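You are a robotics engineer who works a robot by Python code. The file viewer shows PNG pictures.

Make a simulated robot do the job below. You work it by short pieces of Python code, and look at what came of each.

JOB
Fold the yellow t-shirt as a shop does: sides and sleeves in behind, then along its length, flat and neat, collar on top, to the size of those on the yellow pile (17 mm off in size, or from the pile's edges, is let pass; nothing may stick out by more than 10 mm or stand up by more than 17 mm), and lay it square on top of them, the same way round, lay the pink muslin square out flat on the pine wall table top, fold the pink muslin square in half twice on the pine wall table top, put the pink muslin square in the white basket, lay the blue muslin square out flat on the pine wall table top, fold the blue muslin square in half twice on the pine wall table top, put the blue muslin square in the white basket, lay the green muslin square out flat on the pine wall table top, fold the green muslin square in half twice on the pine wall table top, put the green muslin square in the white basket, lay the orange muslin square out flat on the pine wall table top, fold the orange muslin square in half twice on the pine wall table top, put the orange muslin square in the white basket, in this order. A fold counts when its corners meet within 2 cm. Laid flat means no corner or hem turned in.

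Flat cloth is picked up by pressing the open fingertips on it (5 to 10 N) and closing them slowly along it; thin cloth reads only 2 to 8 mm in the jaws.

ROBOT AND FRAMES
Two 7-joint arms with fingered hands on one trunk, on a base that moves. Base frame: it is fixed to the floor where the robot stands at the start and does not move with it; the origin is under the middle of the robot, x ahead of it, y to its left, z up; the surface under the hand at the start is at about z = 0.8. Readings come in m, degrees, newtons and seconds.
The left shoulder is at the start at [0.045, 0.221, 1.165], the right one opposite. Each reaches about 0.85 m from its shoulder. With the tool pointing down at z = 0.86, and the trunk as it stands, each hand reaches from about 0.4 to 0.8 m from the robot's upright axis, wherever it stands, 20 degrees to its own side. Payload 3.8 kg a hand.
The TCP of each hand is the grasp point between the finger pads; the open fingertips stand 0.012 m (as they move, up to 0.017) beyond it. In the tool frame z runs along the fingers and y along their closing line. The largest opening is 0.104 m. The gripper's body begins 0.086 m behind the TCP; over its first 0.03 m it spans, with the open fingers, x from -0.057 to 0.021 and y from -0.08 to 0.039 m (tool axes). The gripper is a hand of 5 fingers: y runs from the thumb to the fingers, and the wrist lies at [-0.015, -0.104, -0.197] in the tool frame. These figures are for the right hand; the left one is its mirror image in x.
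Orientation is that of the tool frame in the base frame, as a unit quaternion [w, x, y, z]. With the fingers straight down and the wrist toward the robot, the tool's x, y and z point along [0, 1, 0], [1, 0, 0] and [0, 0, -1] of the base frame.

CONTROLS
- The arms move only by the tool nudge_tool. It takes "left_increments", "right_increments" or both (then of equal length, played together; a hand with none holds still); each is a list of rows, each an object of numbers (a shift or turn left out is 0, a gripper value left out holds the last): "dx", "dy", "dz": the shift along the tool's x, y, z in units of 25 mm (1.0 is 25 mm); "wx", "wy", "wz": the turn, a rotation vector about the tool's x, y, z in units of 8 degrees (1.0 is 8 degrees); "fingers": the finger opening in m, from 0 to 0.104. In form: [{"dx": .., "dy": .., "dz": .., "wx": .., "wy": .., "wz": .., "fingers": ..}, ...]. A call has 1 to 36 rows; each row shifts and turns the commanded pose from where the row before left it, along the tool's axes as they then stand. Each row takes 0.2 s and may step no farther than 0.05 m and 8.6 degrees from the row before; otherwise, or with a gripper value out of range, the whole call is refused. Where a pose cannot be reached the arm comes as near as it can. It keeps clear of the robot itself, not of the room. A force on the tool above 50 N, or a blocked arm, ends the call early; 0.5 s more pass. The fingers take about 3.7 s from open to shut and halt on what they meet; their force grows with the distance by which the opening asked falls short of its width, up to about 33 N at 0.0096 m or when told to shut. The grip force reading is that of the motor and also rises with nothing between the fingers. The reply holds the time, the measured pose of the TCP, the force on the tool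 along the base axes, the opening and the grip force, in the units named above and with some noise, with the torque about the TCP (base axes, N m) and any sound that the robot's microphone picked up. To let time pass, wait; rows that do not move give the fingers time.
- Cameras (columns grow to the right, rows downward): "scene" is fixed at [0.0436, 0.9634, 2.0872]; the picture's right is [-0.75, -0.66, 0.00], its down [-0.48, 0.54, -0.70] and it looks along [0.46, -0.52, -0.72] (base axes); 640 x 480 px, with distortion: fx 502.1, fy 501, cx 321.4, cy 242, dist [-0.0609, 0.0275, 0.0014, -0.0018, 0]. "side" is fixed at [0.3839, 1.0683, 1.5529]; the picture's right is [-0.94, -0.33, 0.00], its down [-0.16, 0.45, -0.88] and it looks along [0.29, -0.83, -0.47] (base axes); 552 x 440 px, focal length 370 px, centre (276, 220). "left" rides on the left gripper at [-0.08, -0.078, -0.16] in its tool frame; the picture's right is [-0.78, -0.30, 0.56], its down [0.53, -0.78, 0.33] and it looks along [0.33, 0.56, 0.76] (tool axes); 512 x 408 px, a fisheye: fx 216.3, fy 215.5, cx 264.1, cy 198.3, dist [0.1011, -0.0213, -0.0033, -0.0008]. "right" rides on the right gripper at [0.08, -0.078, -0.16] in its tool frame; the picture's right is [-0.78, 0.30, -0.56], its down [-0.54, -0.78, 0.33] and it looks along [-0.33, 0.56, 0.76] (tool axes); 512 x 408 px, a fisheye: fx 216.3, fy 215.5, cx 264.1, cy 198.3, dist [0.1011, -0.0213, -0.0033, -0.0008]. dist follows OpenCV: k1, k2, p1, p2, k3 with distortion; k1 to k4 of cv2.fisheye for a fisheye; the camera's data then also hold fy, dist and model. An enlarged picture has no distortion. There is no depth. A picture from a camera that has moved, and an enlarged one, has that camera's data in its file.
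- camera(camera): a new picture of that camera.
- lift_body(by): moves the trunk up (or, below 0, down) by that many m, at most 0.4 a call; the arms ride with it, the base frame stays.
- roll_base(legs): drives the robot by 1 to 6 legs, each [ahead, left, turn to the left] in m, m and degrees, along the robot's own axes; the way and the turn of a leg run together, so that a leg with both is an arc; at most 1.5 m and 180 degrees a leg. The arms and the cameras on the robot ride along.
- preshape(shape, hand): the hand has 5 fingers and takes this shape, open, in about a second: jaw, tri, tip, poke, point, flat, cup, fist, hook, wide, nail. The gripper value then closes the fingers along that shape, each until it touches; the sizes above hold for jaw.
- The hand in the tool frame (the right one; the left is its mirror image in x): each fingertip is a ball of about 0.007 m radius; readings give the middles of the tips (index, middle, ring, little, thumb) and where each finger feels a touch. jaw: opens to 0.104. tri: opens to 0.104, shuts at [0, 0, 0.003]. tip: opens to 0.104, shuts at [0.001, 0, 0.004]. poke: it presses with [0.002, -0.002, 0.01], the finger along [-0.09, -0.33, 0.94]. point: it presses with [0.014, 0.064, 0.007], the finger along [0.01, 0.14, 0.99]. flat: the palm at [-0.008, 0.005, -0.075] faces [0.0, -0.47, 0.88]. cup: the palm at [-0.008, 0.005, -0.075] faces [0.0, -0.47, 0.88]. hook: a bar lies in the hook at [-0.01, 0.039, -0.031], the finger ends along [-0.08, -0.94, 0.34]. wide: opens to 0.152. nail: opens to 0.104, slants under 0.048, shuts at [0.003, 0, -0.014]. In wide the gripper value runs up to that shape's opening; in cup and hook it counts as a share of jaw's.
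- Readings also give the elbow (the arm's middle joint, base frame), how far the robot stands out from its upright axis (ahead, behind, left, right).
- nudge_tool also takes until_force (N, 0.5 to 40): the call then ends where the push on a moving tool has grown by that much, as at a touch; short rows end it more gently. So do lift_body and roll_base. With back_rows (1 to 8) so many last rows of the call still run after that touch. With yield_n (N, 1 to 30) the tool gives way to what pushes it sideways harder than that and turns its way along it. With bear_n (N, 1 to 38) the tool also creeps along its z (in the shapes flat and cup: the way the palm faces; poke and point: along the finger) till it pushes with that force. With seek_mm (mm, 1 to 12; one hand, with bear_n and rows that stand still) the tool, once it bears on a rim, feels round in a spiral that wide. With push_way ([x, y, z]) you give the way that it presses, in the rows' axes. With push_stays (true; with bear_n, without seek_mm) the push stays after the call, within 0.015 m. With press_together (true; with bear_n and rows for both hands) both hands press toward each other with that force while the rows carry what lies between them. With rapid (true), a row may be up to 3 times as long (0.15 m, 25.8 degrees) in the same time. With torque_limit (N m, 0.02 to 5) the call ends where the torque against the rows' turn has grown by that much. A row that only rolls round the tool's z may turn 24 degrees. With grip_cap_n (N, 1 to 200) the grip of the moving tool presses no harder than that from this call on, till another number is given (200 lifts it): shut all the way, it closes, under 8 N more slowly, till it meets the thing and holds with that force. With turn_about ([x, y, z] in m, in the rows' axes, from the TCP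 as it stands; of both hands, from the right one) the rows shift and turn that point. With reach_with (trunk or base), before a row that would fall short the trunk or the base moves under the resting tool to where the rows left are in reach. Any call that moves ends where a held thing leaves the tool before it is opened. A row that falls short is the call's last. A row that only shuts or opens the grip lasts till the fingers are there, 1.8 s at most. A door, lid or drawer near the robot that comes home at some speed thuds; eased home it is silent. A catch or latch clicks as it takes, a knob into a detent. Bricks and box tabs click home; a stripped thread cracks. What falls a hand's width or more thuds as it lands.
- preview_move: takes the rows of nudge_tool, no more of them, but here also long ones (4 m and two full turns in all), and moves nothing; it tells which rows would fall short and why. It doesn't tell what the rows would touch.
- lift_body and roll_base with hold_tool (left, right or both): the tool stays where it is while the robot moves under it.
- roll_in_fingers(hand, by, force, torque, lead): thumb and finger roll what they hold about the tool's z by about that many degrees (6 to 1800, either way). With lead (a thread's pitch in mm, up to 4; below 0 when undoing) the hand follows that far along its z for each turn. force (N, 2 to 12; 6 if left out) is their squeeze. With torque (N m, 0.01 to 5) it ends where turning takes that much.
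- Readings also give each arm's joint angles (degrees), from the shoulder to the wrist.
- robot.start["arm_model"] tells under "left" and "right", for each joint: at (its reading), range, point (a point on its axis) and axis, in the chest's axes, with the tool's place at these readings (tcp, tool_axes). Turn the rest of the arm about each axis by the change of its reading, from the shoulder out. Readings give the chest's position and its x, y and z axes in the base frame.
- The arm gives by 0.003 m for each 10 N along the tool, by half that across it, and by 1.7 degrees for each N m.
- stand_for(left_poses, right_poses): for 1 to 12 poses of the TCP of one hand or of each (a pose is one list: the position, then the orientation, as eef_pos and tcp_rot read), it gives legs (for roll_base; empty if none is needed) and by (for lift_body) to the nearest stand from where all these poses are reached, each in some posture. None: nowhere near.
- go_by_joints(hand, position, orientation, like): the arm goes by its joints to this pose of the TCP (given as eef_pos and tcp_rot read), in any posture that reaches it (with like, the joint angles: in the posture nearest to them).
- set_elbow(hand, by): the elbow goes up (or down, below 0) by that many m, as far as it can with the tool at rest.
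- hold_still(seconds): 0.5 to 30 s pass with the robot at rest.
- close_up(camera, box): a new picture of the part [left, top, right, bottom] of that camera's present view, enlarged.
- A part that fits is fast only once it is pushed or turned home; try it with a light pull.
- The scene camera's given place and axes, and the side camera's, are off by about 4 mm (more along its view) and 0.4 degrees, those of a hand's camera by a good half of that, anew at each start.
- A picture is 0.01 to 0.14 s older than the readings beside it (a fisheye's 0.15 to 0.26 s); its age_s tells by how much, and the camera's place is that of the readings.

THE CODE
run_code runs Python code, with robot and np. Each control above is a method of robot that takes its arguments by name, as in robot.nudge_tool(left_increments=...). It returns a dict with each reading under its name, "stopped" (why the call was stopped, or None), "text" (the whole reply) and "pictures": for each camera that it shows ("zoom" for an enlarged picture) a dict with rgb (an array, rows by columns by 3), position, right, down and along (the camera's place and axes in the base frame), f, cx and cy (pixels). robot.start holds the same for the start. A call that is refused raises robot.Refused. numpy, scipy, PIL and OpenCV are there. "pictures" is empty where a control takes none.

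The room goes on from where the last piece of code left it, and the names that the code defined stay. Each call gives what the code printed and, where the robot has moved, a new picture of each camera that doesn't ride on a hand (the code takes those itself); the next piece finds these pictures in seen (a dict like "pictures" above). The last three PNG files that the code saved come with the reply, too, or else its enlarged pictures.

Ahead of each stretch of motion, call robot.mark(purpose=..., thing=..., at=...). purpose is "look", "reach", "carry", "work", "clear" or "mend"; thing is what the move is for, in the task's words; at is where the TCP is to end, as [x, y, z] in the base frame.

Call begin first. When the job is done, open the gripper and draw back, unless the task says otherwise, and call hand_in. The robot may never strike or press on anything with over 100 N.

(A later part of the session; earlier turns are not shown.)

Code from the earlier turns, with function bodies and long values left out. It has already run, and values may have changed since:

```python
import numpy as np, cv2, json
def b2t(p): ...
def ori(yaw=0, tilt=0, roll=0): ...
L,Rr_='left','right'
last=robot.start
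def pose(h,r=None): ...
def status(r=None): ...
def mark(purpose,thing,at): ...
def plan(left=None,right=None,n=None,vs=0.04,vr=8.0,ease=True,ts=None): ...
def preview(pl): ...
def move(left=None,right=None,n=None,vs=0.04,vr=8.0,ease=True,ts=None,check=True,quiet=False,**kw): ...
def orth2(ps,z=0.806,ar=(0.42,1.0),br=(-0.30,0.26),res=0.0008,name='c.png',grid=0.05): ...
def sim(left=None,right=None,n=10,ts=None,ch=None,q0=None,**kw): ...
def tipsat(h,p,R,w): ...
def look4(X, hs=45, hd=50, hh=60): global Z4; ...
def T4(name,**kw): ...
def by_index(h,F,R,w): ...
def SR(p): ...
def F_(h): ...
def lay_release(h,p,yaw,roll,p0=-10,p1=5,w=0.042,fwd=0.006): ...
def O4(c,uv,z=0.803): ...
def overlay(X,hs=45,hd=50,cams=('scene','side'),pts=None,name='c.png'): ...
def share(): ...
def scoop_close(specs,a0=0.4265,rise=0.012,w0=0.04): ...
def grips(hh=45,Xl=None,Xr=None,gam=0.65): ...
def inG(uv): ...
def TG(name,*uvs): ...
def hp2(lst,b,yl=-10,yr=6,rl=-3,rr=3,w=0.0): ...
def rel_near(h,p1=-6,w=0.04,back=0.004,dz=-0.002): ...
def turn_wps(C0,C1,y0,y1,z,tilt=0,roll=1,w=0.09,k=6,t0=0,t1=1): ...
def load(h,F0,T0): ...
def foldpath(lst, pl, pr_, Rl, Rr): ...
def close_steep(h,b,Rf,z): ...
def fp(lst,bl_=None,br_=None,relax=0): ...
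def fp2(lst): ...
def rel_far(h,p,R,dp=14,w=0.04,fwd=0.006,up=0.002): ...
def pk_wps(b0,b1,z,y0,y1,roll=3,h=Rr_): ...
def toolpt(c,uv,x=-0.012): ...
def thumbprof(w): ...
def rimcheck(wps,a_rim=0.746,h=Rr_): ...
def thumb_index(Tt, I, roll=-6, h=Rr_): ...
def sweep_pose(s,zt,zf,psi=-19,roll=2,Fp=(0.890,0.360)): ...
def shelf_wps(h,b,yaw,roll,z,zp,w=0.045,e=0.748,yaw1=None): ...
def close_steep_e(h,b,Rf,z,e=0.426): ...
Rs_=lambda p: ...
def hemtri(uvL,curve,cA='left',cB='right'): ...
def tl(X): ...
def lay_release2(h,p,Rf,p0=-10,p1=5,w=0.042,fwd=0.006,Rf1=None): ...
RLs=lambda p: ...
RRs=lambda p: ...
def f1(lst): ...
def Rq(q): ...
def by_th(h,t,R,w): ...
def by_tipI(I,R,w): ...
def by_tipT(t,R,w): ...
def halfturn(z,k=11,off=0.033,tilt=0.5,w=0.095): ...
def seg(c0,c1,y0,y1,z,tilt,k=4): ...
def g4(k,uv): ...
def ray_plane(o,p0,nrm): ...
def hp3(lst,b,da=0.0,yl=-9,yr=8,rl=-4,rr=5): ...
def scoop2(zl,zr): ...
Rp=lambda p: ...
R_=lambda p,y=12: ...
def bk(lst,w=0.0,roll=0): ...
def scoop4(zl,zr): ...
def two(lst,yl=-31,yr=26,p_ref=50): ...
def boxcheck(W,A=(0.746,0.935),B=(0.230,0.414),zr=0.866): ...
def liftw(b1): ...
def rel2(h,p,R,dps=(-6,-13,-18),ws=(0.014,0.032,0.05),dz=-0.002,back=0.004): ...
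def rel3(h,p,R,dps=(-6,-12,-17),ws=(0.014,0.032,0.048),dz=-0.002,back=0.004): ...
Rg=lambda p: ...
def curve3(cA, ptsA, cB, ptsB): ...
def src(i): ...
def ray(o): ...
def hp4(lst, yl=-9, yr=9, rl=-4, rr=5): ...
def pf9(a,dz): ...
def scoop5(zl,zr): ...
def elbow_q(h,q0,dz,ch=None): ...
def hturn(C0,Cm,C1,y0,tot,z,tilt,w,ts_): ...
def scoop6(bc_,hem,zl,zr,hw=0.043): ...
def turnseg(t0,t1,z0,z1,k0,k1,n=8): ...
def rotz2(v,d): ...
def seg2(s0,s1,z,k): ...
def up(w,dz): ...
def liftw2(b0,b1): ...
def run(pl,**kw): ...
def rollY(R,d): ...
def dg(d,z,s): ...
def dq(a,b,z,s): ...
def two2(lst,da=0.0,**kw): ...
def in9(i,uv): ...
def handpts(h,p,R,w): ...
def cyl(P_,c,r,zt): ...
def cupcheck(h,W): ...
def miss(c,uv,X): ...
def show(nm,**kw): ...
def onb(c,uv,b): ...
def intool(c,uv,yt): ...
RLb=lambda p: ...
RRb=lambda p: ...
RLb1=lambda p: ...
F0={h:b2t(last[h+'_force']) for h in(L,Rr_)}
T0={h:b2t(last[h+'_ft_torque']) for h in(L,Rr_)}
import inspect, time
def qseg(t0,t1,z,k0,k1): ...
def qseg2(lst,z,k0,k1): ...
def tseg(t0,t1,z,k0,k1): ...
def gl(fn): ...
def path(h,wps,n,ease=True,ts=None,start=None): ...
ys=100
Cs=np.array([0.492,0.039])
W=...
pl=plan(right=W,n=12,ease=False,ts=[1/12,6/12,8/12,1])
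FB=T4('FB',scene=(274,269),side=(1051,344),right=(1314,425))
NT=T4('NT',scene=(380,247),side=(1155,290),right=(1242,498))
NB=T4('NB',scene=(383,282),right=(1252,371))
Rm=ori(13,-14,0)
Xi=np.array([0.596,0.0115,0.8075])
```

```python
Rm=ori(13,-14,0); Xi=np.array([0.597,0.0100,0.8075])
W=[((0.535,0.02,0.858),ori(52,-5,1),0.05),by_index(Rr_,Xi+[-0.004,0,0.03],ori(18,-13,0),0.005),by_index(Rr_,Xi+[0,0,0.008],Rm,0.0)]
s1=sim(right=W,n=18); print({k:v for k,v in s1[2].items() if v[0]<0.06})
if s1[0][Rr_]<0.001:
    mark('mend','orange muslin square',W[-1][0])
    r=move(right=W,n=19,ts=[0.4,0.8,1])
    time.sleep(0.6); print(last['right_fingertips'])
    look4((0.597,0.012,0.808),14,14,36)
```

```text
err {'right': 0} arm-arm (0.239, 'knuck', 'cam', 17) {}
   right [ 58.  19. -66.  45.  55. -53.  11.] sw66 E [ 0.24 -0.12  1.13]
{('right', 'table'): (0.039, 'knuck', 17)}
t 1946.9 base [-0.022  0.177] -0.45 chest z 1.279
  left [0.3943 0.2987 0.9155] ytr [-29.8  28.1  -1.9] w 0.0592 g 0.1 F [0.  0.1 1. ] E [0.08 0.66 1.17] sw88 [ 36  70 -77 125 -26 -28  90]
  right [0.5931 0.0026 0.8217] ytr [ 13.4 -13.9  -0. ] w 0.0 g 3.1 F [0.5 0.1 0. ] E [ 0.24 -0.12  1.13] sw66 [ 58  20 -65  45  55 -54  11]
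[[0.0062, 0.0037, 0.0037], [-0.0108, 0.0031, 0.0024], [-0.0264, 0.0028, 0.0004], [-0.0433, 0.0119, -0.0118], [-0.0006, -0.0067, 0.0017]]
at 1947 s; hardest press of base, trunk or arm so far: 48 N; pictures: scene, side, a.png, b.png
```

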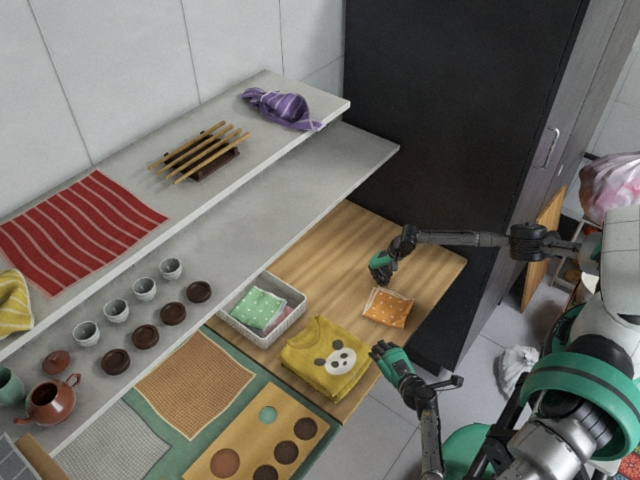

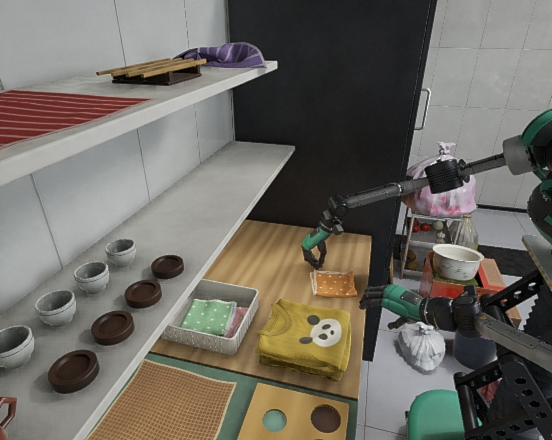

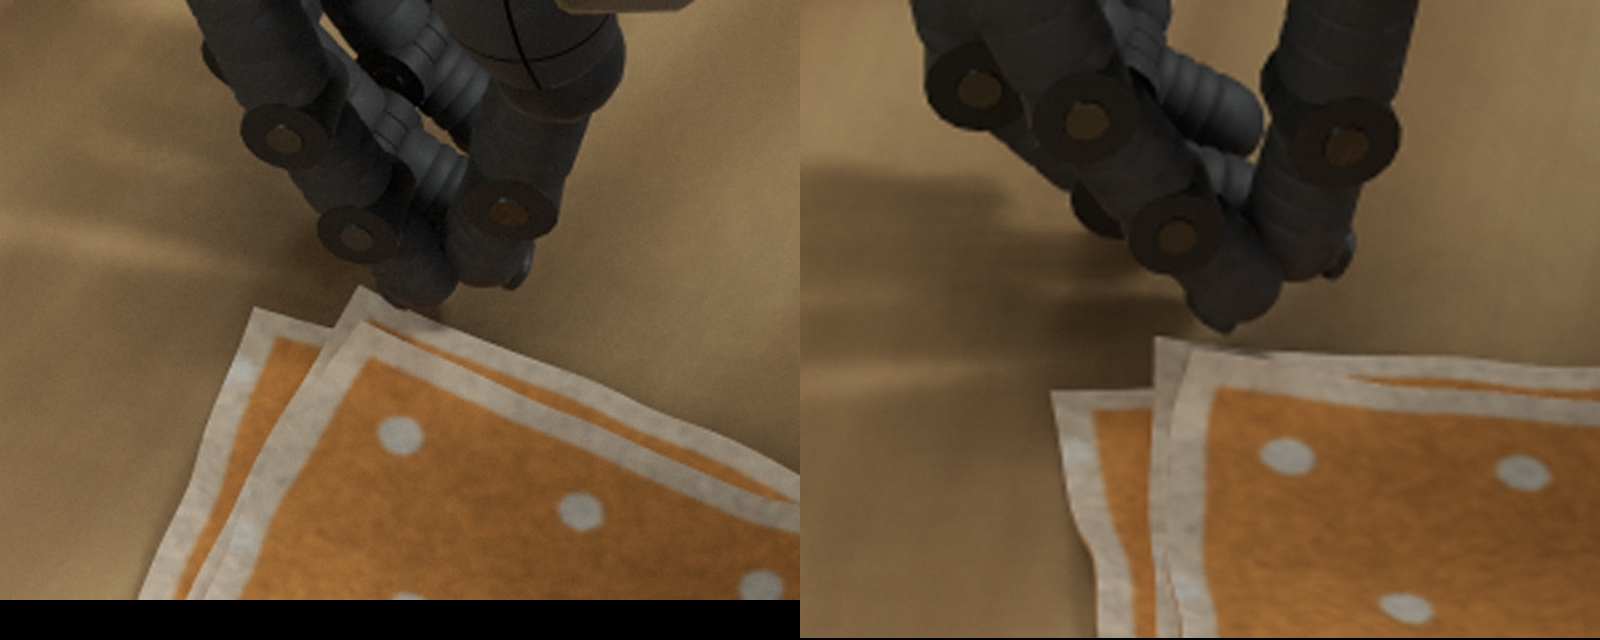

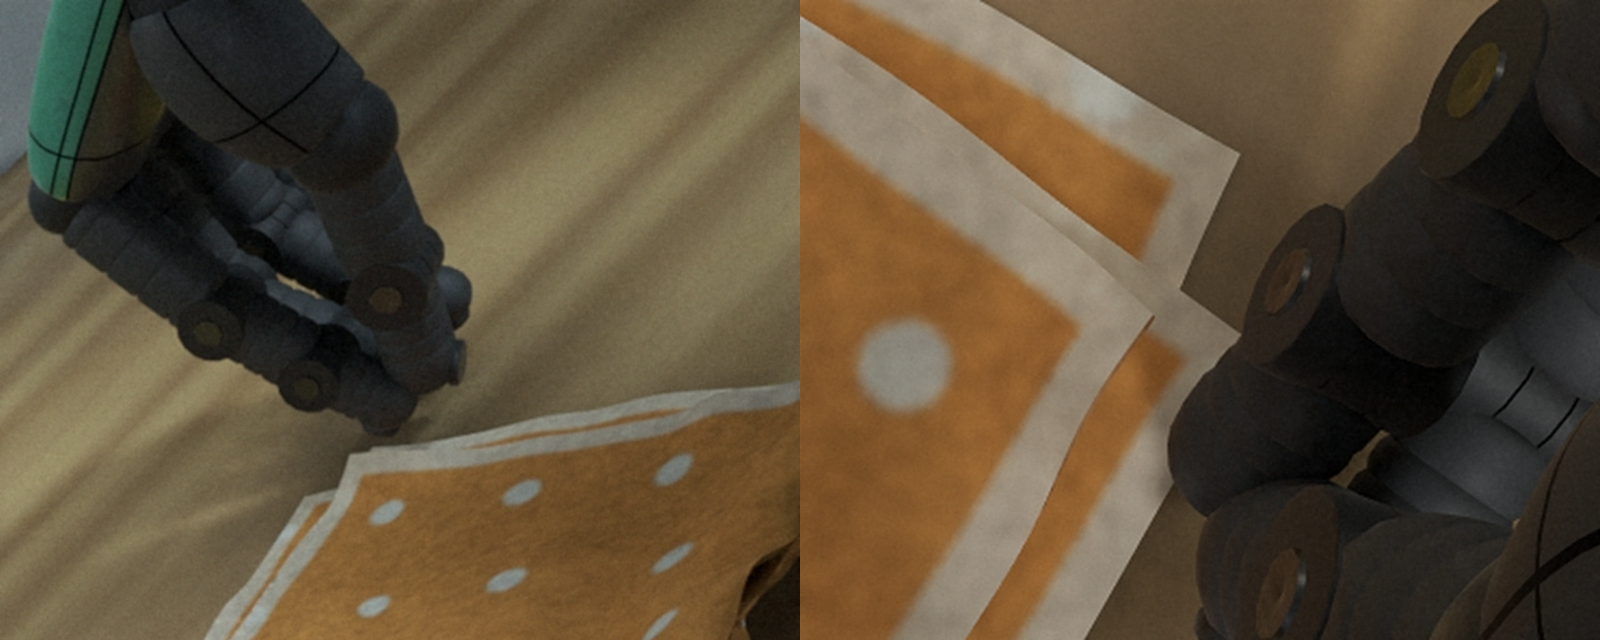

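```python
X=T4('index',scene=(421,274),side=(1238,288),left=(386,404),right=(1240,442))
T4('nail low',side=(1228,332),left=(388,436),scene=(408,308))
p,R=pose(Rr_); print('told',(p+R@np.array([0.0062,0.0037,0.0037])).round(4))
O4('right',(1240,334),0.8025); O4('right',(1090,635),0.8025); O4('right',(1240,154),0.8015); O4('right',(1181,289),0.8015); T4('NB',right=(1154,316),scene=(366,321),left=(350,454))
```

```text
index [0.5951 0.0082 0.8127] [array([3.4, 3.2]), array([-1.6,  3.7]), array([-2.6, -1.1]), array([3.9, 4.1])]
nail low [0.5958 0.0102 0.8058] [array([-1.5,  4.9]), array([-0.7, -2.3]), array([2.8, 0.4])]
told [0.5943 0.0093 0.8172]
right (1240, 334) [0.6055 0.0121 0.8025]
right (1090, 635) [0.5765 0.0049 0.8025]
right (1240, 154) [0.6181 0.023  0.8015]
right (1181, 289) [0.6048 0.0188 0.8015]
NB [0.5991 0.0197 0.8076] [array([4.9, 5.2]), array([0.4, 4.6]), array([-2.2,  0.2])]
at 1947 s; hardest press of base, trunk or arm so far: 48 N; pictures: none, as the robot has not moved
```

```python
F0[Rr_]=b2t(last['right_force']); T0[Rr_]=b2t(last['right_ft_torque'])
pc_=pose(Rr_)[0].copy(); pd_=pc_+np.array([0.001,0.003,-0.0048])
r=move(right=[(pc_+[0.001,0.003,-0.001],Rm,0.0),(pd_,Rm,0.0)],n=4,quiet=True)
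fz,yy=load(Rr_,F0[Rr_],T0[Rr_])
if fz<1.2:
    pd_=pd_+[0,0,-0.0012]; r=move(right=[(pd_,Rm,0.0)],n=2,quiet=True); fz,yy=load(Rr_,F0[Rr_],T0[Rr_])
print([l for l in last['text'].split('\n') if 'touch' in l])
if 1.0<fz<6:
    pe_=pd_+np.array([0.0125,0.003,0])
    r=move(right=[(pe_,Rm,0.0)],n=6); load(Rr_,F0[Rr_],T0[Rr_])
look4((0.60,0.02,0.808),16,16,40)
```

```text
right Fz -0.2 load at tool x,y [0.013 0.024]
right Fz -0.2 load at tool x,y [0.026 0.049]
[]
at 1949 s; hardest press of base, trunk or arm so far: 48 N; pictures: scene, side, a.png, b.png
```

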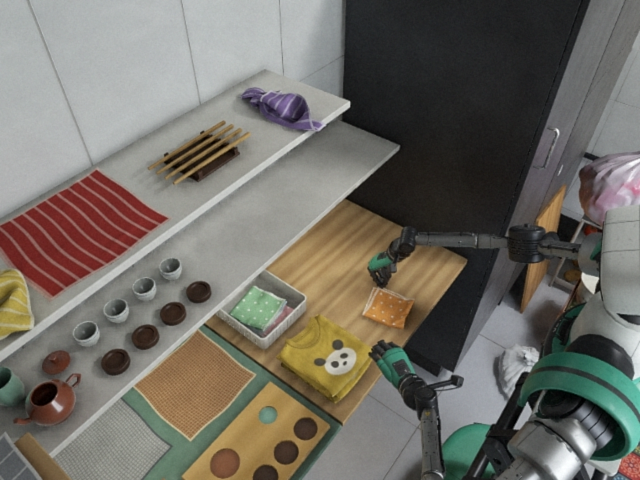

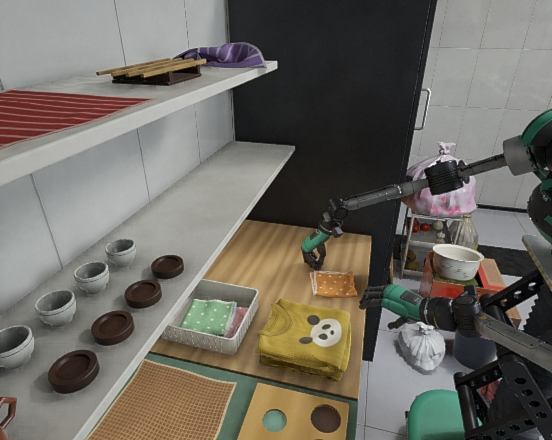

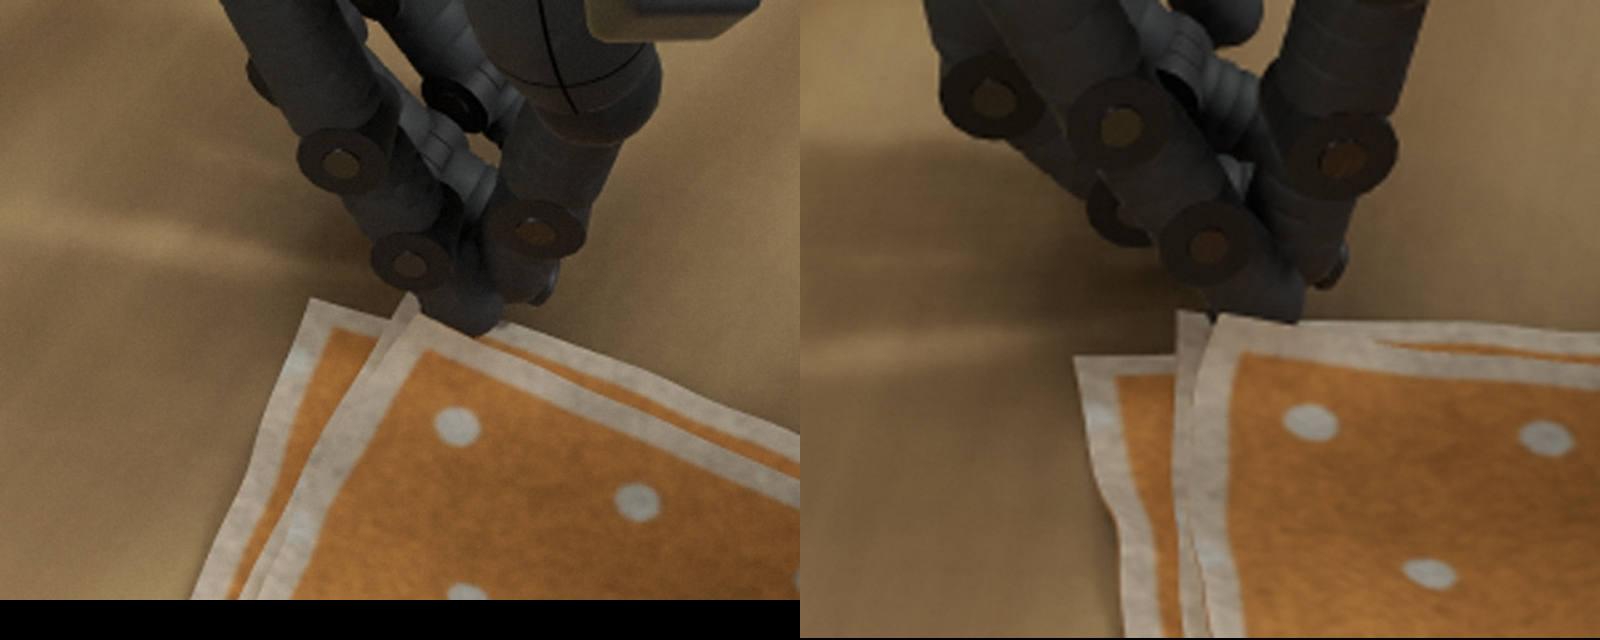

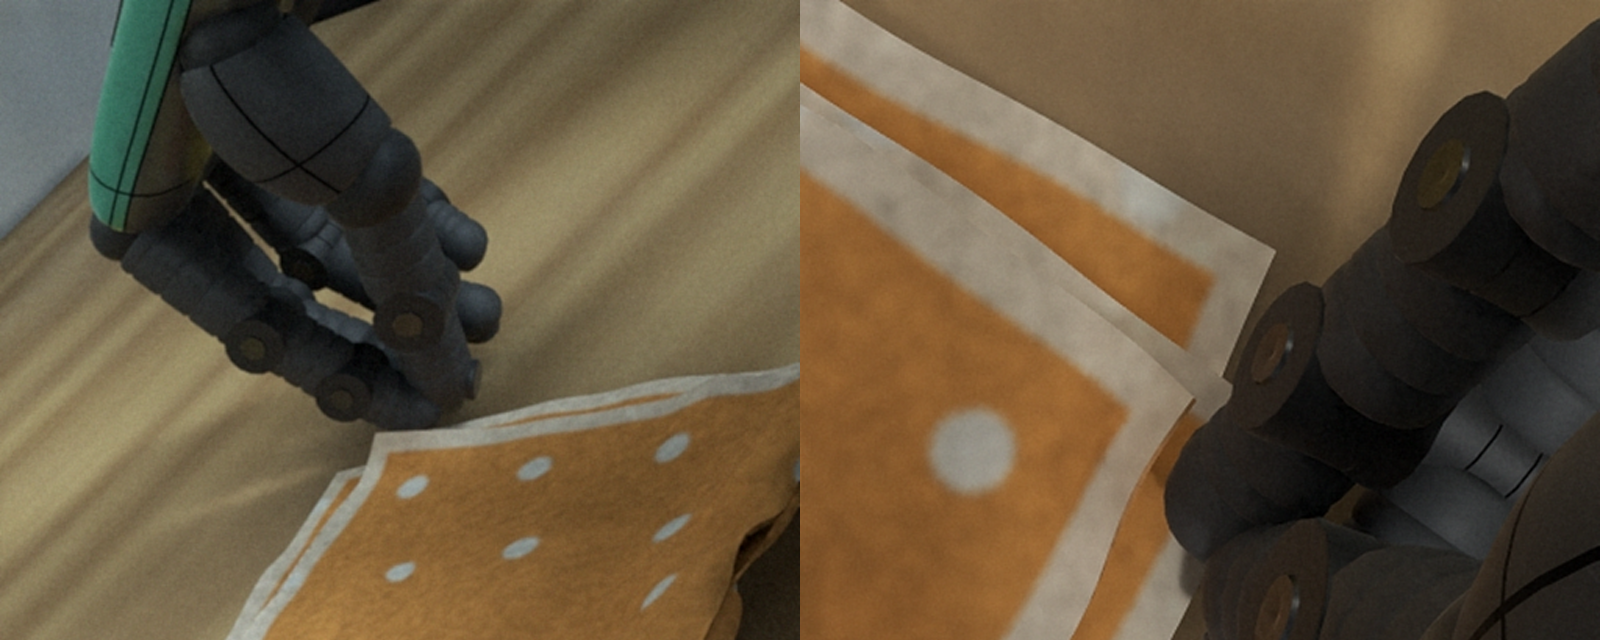

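```python
for it in range(3):
    pd_=pd_+[0,0,-0.0015]; r=move(right=[(pd_,Rm,0.0)],n=2,quiet=True); fz,yy=load(Rr_,F0[Rr_],T0[Rr_])
    if fz>1.0: break
print(pd_,[l for l in last['text'].split('\n') if 'touch' in l])
if 1.0<fz<6:
    pe_=pd_+np.array([0.0125,0.003,0])
    r=move(right=[(pe_,Rm,0.0)],n=6); load(Rr_,F0[Rr_],T0[Rr_])
look4((0.60,0.02,0.808),16,16,40)
```

```text
right Fz 0.0 load at tool x,y [ 0.063 -0.001]
right Fz 2.2 load at tool x,y [ 0.017 -0.009]
[0.5941 0.0056 0.8127] []
t 1952.0 base [-0.022  0.177] -0.45 chest z 1.279
  left [0.3939 0.2988 0.9156] ytr [-29.8  28.2  -1.8] w 0.0592 g 0.1 F [0.  0.1 1. ] E [0.08 0.66 1.17] sw88 [ 36  70 -77 125 -26 -28  90]
  right [0.6054 0.0083 0.8128] ytr [ 12.9 -13.9   0. ] w 0.0 g 13.6 F [-0.2  0.1  2.9] E [ 0.25 -0.09  1.14] sw63 [ 60  13 -64  34  56 -51   6]
right Fz 2.9 load at tool x,y [ 0.012 -0.003]
at 1952 s; hardest press of base, trunk or arm so far: 48 N; pictures: scene, side, a.png, b.png
```

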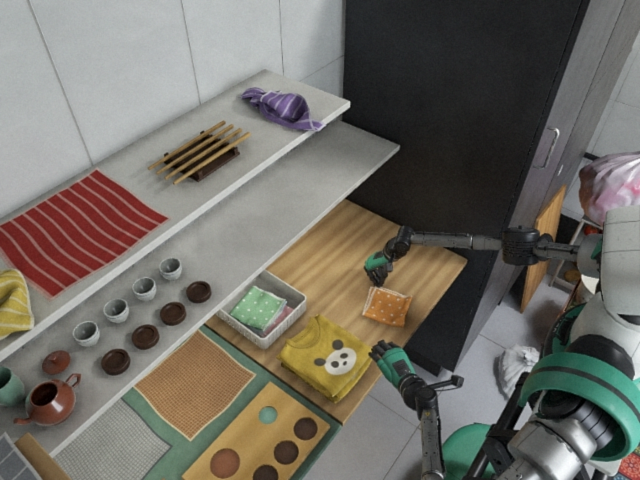

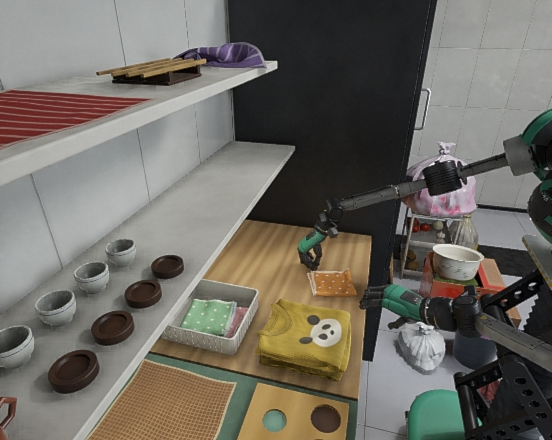

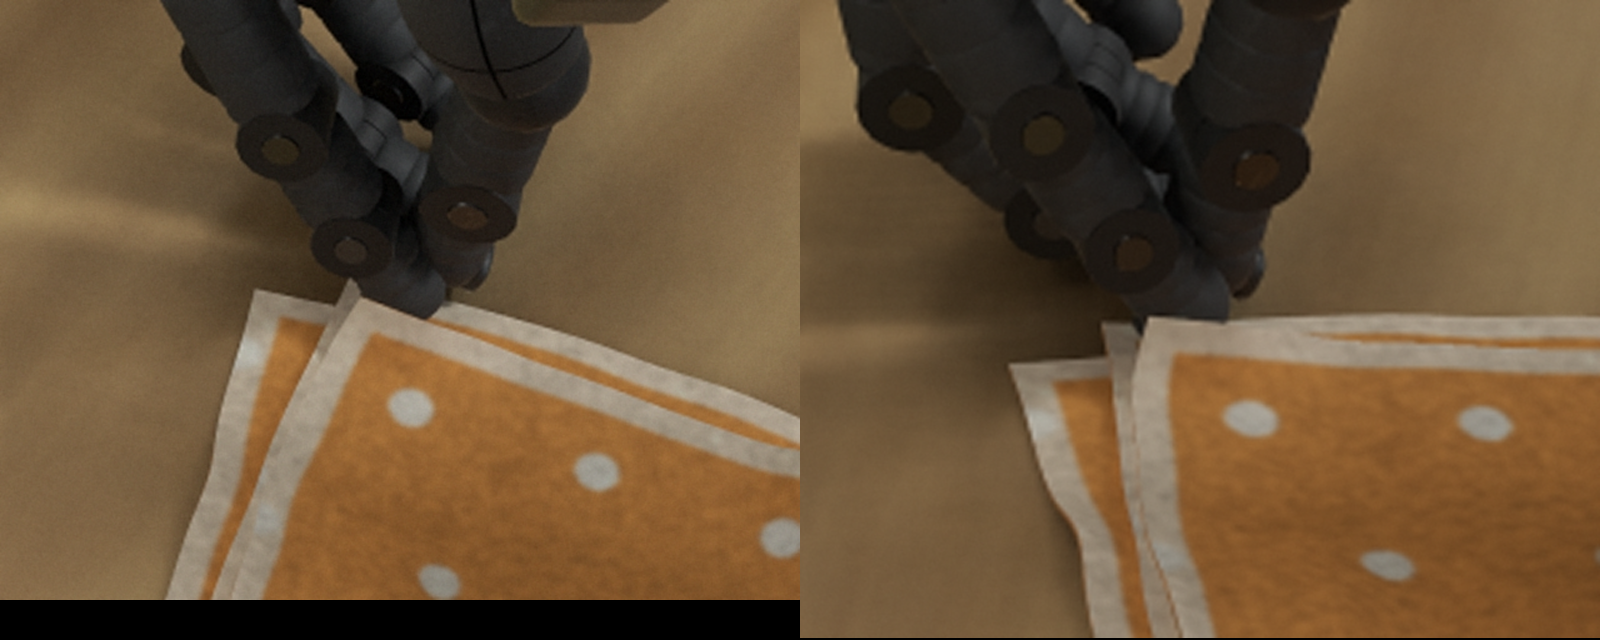

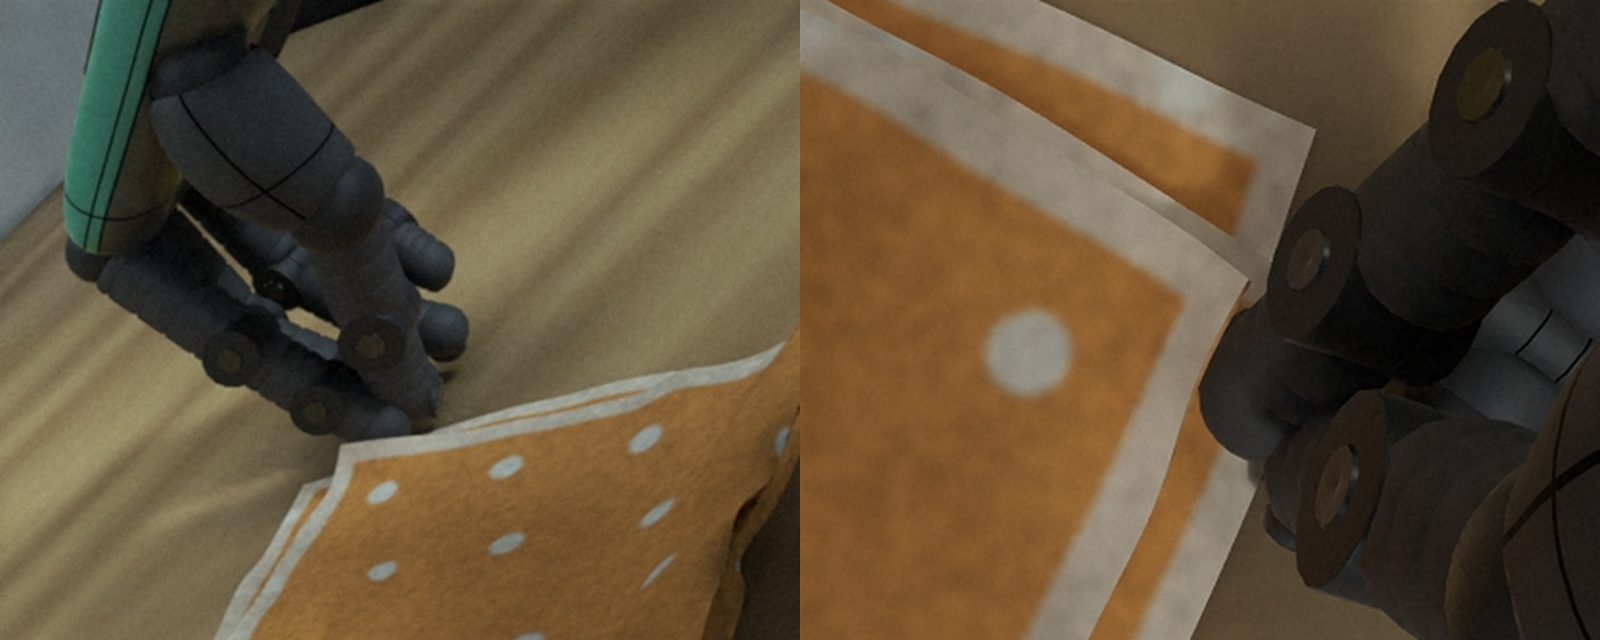

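```python
FB=T4('FB',scene=(255,290),side=(1008,365),right=(1316,129)); NT=T4('NT',scene=(351,279),side=(1102,322)); NB=T4('NB',scene=(361,297),side=(1147,317),right=(1250,280),left=(340,445))
for uv in ((255,290),(225,400),(205,490),(170,598)): O4('scene',uv,0.8015)
for uv in ((320,335),(285,430),(245,520),(215,598)): O4('scene',uv,0.805)
for yl,pl_,rl in ((-70,10,0),(-70,20,0),(-60,15,0),(-45,0,-15),(-80,15,0),(-35,-15,-22)):
  for Xl in ((0.617,0.058),(0.612,0.07)):
    Rl=ori(yl,pl_,rl); Wt_=[((0.50,0.22,0.925),ori((yl-30)/2,20,rl/2),0.03),by_index(L,(*Xl,0.87),Rl,0.0),by_index(L,(*Xl,0.806),Rl,0.0)]
    s1=sim(left=Wt_,n=14,verbose=False); print(yl,pl_,rl,Xl,s1[0],s1[1],{k:v[0] for k,v in s1[2].items() if v[0]<0.03},np.round(s1[3][L]))
```

```text
FB [0.6281 0.0275 0.801 ] [array([-0.4, -0.6]), array([-0.1, -0.3]), array([-2. ,  1.5])]
NT [0.6159 0.0163 0.8027] [array([-0.8, -1.6]), array([2.2, 1.6])]
NB [0.609  0.0236 0.8089] [array([1.5, 1.7]), array([-1.7,  6. ]), array([2.2, 9.4]), array([-3.3, -1.6])]
scene (255, 290) [0.6276 0.0279 0.8015]
scene (225, 400) [0.6183 0.0513 0.8015]
scene (205, 490) [0.6102 0.0696 0.8015]
scene (170, 598) [0.6021 0.0923 0.8015]
scene (320, 335) [0.6119 0.032  0.805 ]
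scene (285, 430) [0.6052 0.053  0.805 ]
scene (245, 520) [0.5999 0.0732 0.805 ]
scene (215, 598) [0.5948 0.0901 0.805 ]
-70 10 0 (0.617, 0.058) {'left': 0.0561} (-0.012, 'palm', 'cam', 11) {} [  74.  -11. -145.   20.   17.   30.   90.]
-70 10 0 (0.612, 0.07) {'left': 0.0516} (-0.008, 'palm', 'cam', 11) {} [  76.   -9. -145.   25.   19.   29.   87.]
-70 20 0 (0.617, 0.058) {'left': 0.0546} (-0.007, 'palm', 'cam', 11) {} [  72.   -9. -147.   22.   40.   32.   69.]
-70 20 0 (0.612, 0.07) {'left': 0.0459} (0.002, 'palm', 'cam', 11) {} [  69.  -10. -146.   16.   36.   36.   72.]
-60 15 0 (0.617, 0.058) {'left': 0.0355} (0.0, 'palm', 'cam', 11) {} [  68.  -13. -146.   13.   26.   27.   88.]
-60 15 0 (0.612, 0.07) {'left': 0.0296} (0.004, 'palm', 'cam', 11) {} [  70.  -10. -140.   18.   22.   25.   87.]
-45 0 -15 (0.617, 0.058) {'left': 0.0565} (0.013, 'palm', 'cam', 11) {} [  73.  -12. -146.   17.    3.   29.  131.]
-45 0 -15 (0.612, 0.07) {'left': 0.0551} (0.009, 'palm', 'cam', 11) {} [  78.   -9. -145.   29.    3.   24.  132.]
-80 15 0 (0.617, 0.058) {'left': 0.0724} (-0.01, 'palm', 'cam', 11) {} [  72.   -9. -146.   19.   27.   40.   74.]
-80 15 0 (0.612, 0.07) {'left': 0.0681} (-0.004, 'palm', 'cam', 11) {} [  75.   -7. -146.   23.   29.   39.   72.]
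-35 -15 -22 (0.617, 0.058) {'left': 0.0876} (0.022, 'palm', 'cam', 11) {} [ 66.  -5. -86.  22. 101. -42. -14.]
-35 -15 -22 (0.612, 0.07) {'left': 0.0818} (0.017, 'palm', 'cam', 11) {} [ 67.  -3. -90.  27. 103. -42. -11.]
at 1952 s; hardest press of base, trunk or arm so far: 48 N; pictures: none, as the robot has not moved
```

```python
wm=0.027; Rm2=ori(26,0.8,0); Xi=np.array([0.6225,0.0335,0.8075])
print(tipsat(Rr_,*by_index(Rr_,Xi,Rm2,wm)).tolist())
p_=pose(Rr_)[0]
W=[(p_+[0,-0.001,0.012],ori(14,-13,0),0.0),by_index(Rr_,Xi+[-0.003,-0.005,0.02],ori(22,-4,0),wm*0.8),by_index(Rr_,Xi+[0,0,0.0115],Rm2,wm)]
s1=sim(right=W,n=9); print({k:v for k,v in s1[2].items() if v[0]<0.06})
if s1[0][Rr_]<0.001:
    mark('mend','orange muslin square',W[-1][0])
    r=move(right=W,n=9,ts=[0.3,0.7,1])
    time.sleep(0.6); print(last['right_fingertips'])
    look4((0.607,0.02,0.808),15,15,38)
```

```text
[[0.622, 0.034, 0.808], [0.63, 0.018, 0.808], [0.638, 0.003, 0.812], [0.644, -0.011, 0.826], [0.587, 0.01, 0.809]]
err {'right': 0} arm-arm (0.236, 'knuck', 'cam', 5) {}
   right [ 52.  25. -63.  54.  58. -38.  -3.] sw65 E [ 0.22 -0.15  1.11]
{('right', 'table'): (0.042, 'knuck', 0)}
t 1954.3 base [-0.022  0.177] -0.45 chest z 1.278
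  left [0.3943 0.2987 0.9155] ytr [-29.8  28.1  -1.9] w 0.0592 g 0.0 F [-0.1  0.2  1. ] E [0.08 0.66 1.17] sw88 [ 36  70 -77 125 -26 -28  90]
  right [0.6068 0.0184 0.8213] ytr [26.3  0.9 -0.2] w 0.0262 g 0.0 F [ 0.8 -0.3 -0.3] E [ 0.22 -0.15  1.12] sw67 [ 53  26 -64  54  60 -37  -3]
[[0.006, 0.0207, 0.0042], [-0.0107, 0.0213, 0.0043], [-0.0271, 0.0215, 0.0], [-0.0427, 0.0234, -0.0112], [-0.0001, -0.0212, 0.0031]]
at 1954 s; hardest press of base, trunk or arm so far: 48 N; pictures: scene, side, a.png, b.png
```

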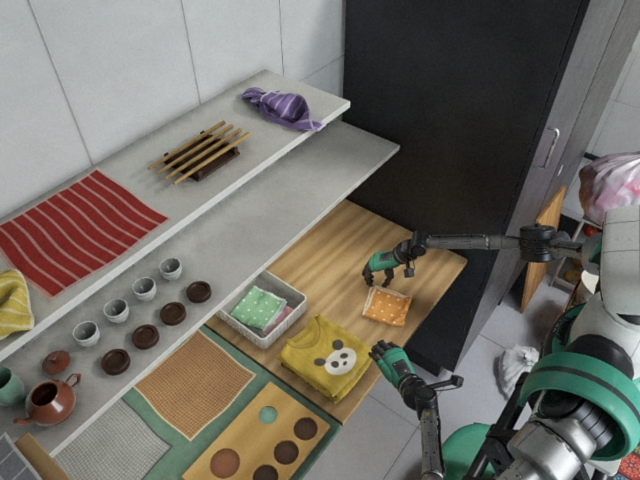

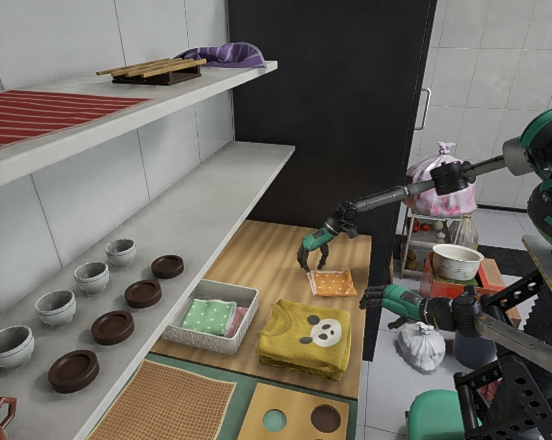

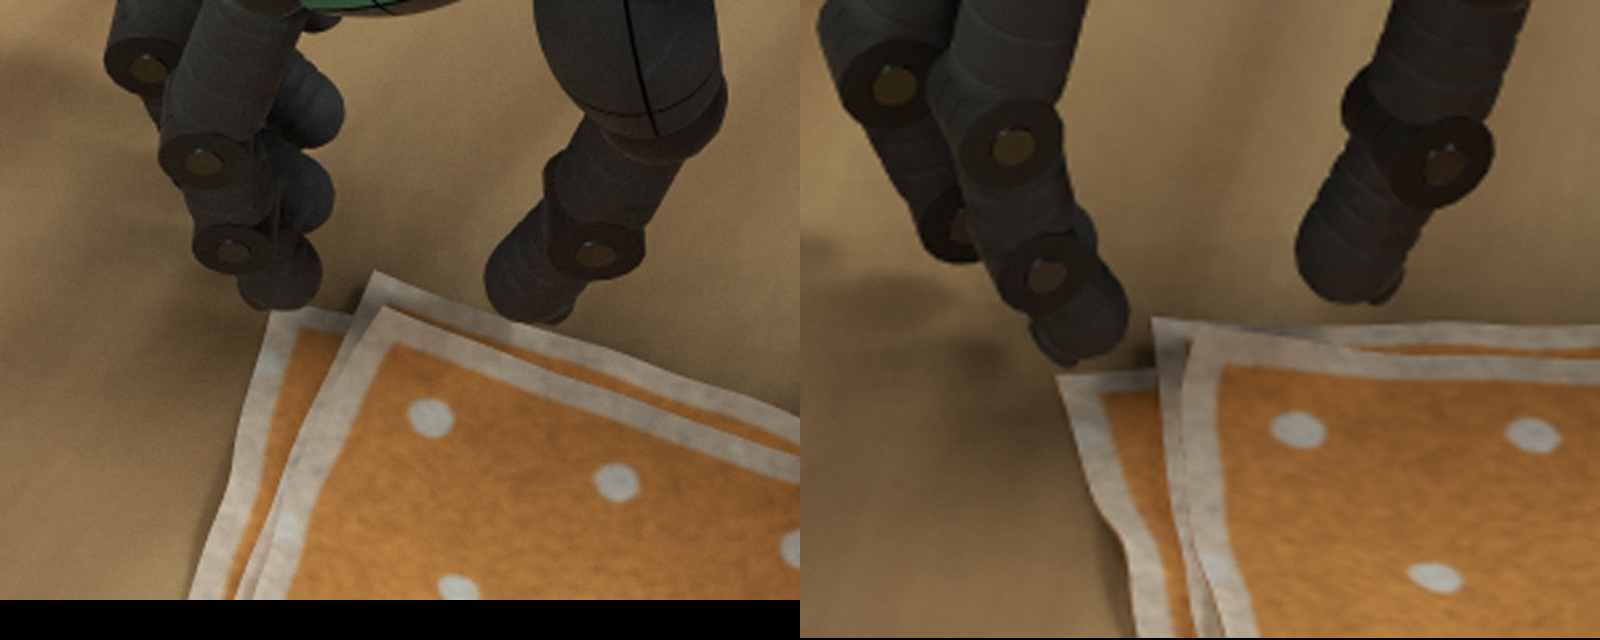

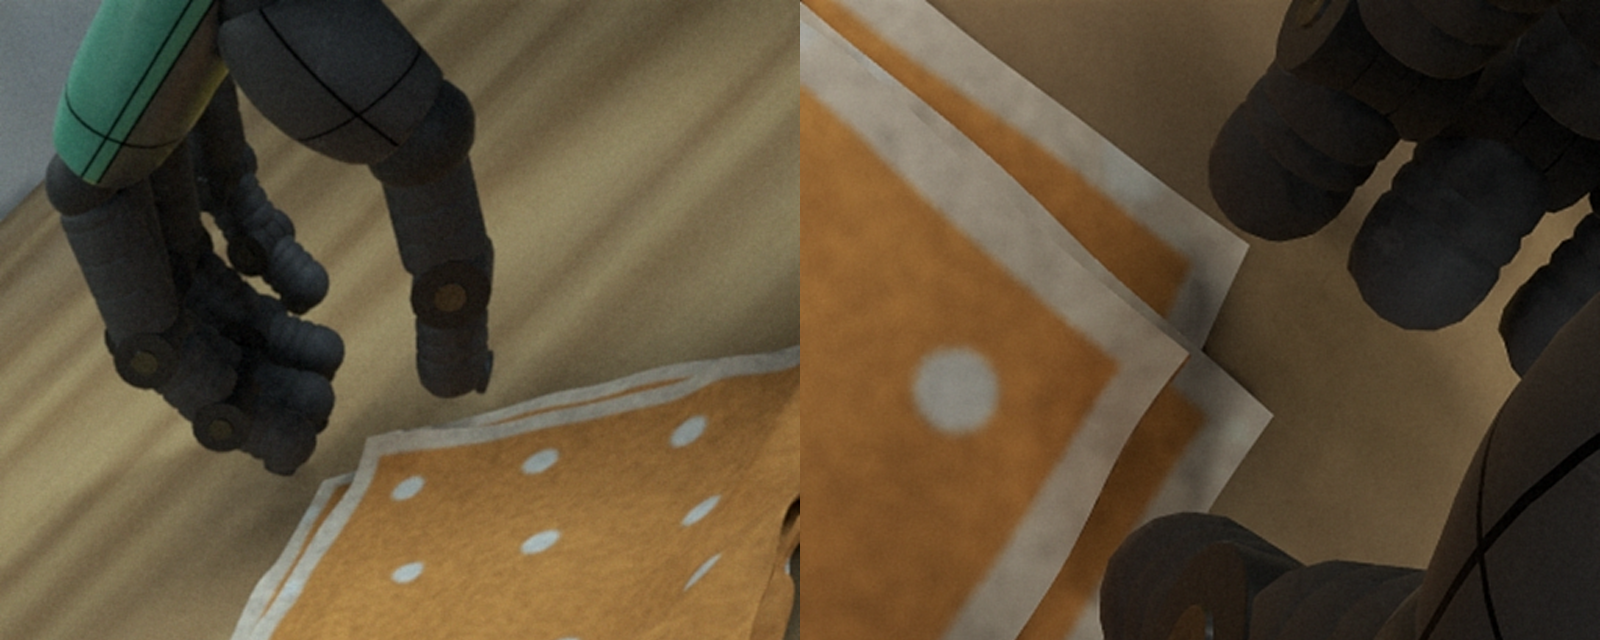

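```python
Xi_=T4('index',scene=(286,274),side=(1088,316),left=(289,444),right=(1280,172)); Xt_=T4('thumb',scene=(527,280),side=(1342,257),left=(450,365),right=(1180,595))
p,R=pose(Rr_); print('told',(p+R@np.array([0.006,0.0207,0.0042])).round(4),(p+R@np.array([0,-0.0212,0.0031])).round(4))
FB=T4('FB',scene=(272,310),side=(1056,376),right=(1249,244)); NT=T4('NT',scene=(374,269),side=(1152,317),right=(1273,415)); NB=T4('NB',scene=(383,306),right=(1188,353),left=(367,437))
for uv in ((500,315),(620,355),(790,413)): O4('scene',uv,0.8025)
for uv in ((500,350),(620,392),(790,452)): O4('scene',uv,0.806)
O4('scene',(355,316),0.8015); O4('scene',(245,410),0.8015); O4('right',(1205,350),0.8015)
```

```text
index [0.6231 0.0319 0.8148] [array([2.8, 3.1]), array([-1.2,  4.1]), array([-3.6, -1.7]), array([1.3, 7.3])]
thumb [0.5892 0.0089 0.8158] [array([1.9, 4.1]), array([2.3, 3.2]), array([-3.2,  0.3]), array([9.1, 5.7])]
told [0.6228 0.033  0.8174] [0.5879 0.009  0.8179]
FB [0.6275 0.0275 0.7998] [array([ 3.3, -3.7]), array([1.4, 5.6]), array([ 2.1, -3.5])]
NT [0.6162 0.0131 0.8032] [array([3. , 2.5]), array([0.7, 2. ]), array([ 6.1, -2.6])]
NB [0.6086 0.023  0.8075] [array([2.1, 5.5]), array([5.7, 6.1]), array([-3. ,  0.5])]
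scene (500, 315) [0.5944 0.0077 0.8025]
scene (620, 355) [0.5732 0.0026 0.8025]
scene (790, 413) [ 0.5434 -0.0044  0.8025]
scene (500, 350) [0.589  0.0168 0.806 ]
scene (620, 392) [0.5677 0.0121 0.806 ]
scene (790, 452) [0.5378 0.0055 0.806 ]
scene (355, 316) [0.6145 0.0225 0.8015]
scene (245, 410) [0.6182 0.0513 0.8015]
right (1205, 350) [0.614  0.0223 0.8015]
at 1954 s; hardest press of base, trunk or arm so far: 48 N; pictures: none, as the robot has not moved
```

```python
F0[Rr_]=b2t(last['right_force']); T0[Rr_]=b2t(last['right_ft_torque'])
tl_=0.8; pd_=pose(Rr_)[0]+np.array([0.0,0.0012,-0.0095])
r=move(right=[(pd_,ori(26,tl_,0),wm)],n=4,quiet=True); fz,yy=load(Rr_,F0[Rr_],T0[Rr_])
for it in range(3):
    if fz>2.4: break
    pd_=pd_+[0,0,-0.001]; r=move(right=[(pd_,ori(26,tl_,0),wm)],n=2,quiet=True); fz,yy=load(Rr_,F0[Rr_],T0[Rr_])
print(pd_,last['right_fingertips'],[l for l in last['text'].split('\n') if 'touch' in l])
look4((0.607,0.02,0.806),15,15,38)
```

```text
right Fz 1.6 load at tool x,y [-0.018 -0.032]
right Fz 5.6 load at tool x,y [-0.003 -0.023]
[0.6068 0.0196 0.8108] [[0.006, 0.0207, 0.0042], [-0.0107, 0.0213, 0.0043], [-0.0271, 0.0215, 0.0], [-0.0427, 0.0234, -0.0112], [-0.0001, -0.0212, 0.0031]] []
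at 1956 s; hardest press of base, trunk or arm so far: 48 N; pictures: scene, side, a.png, b.png
```

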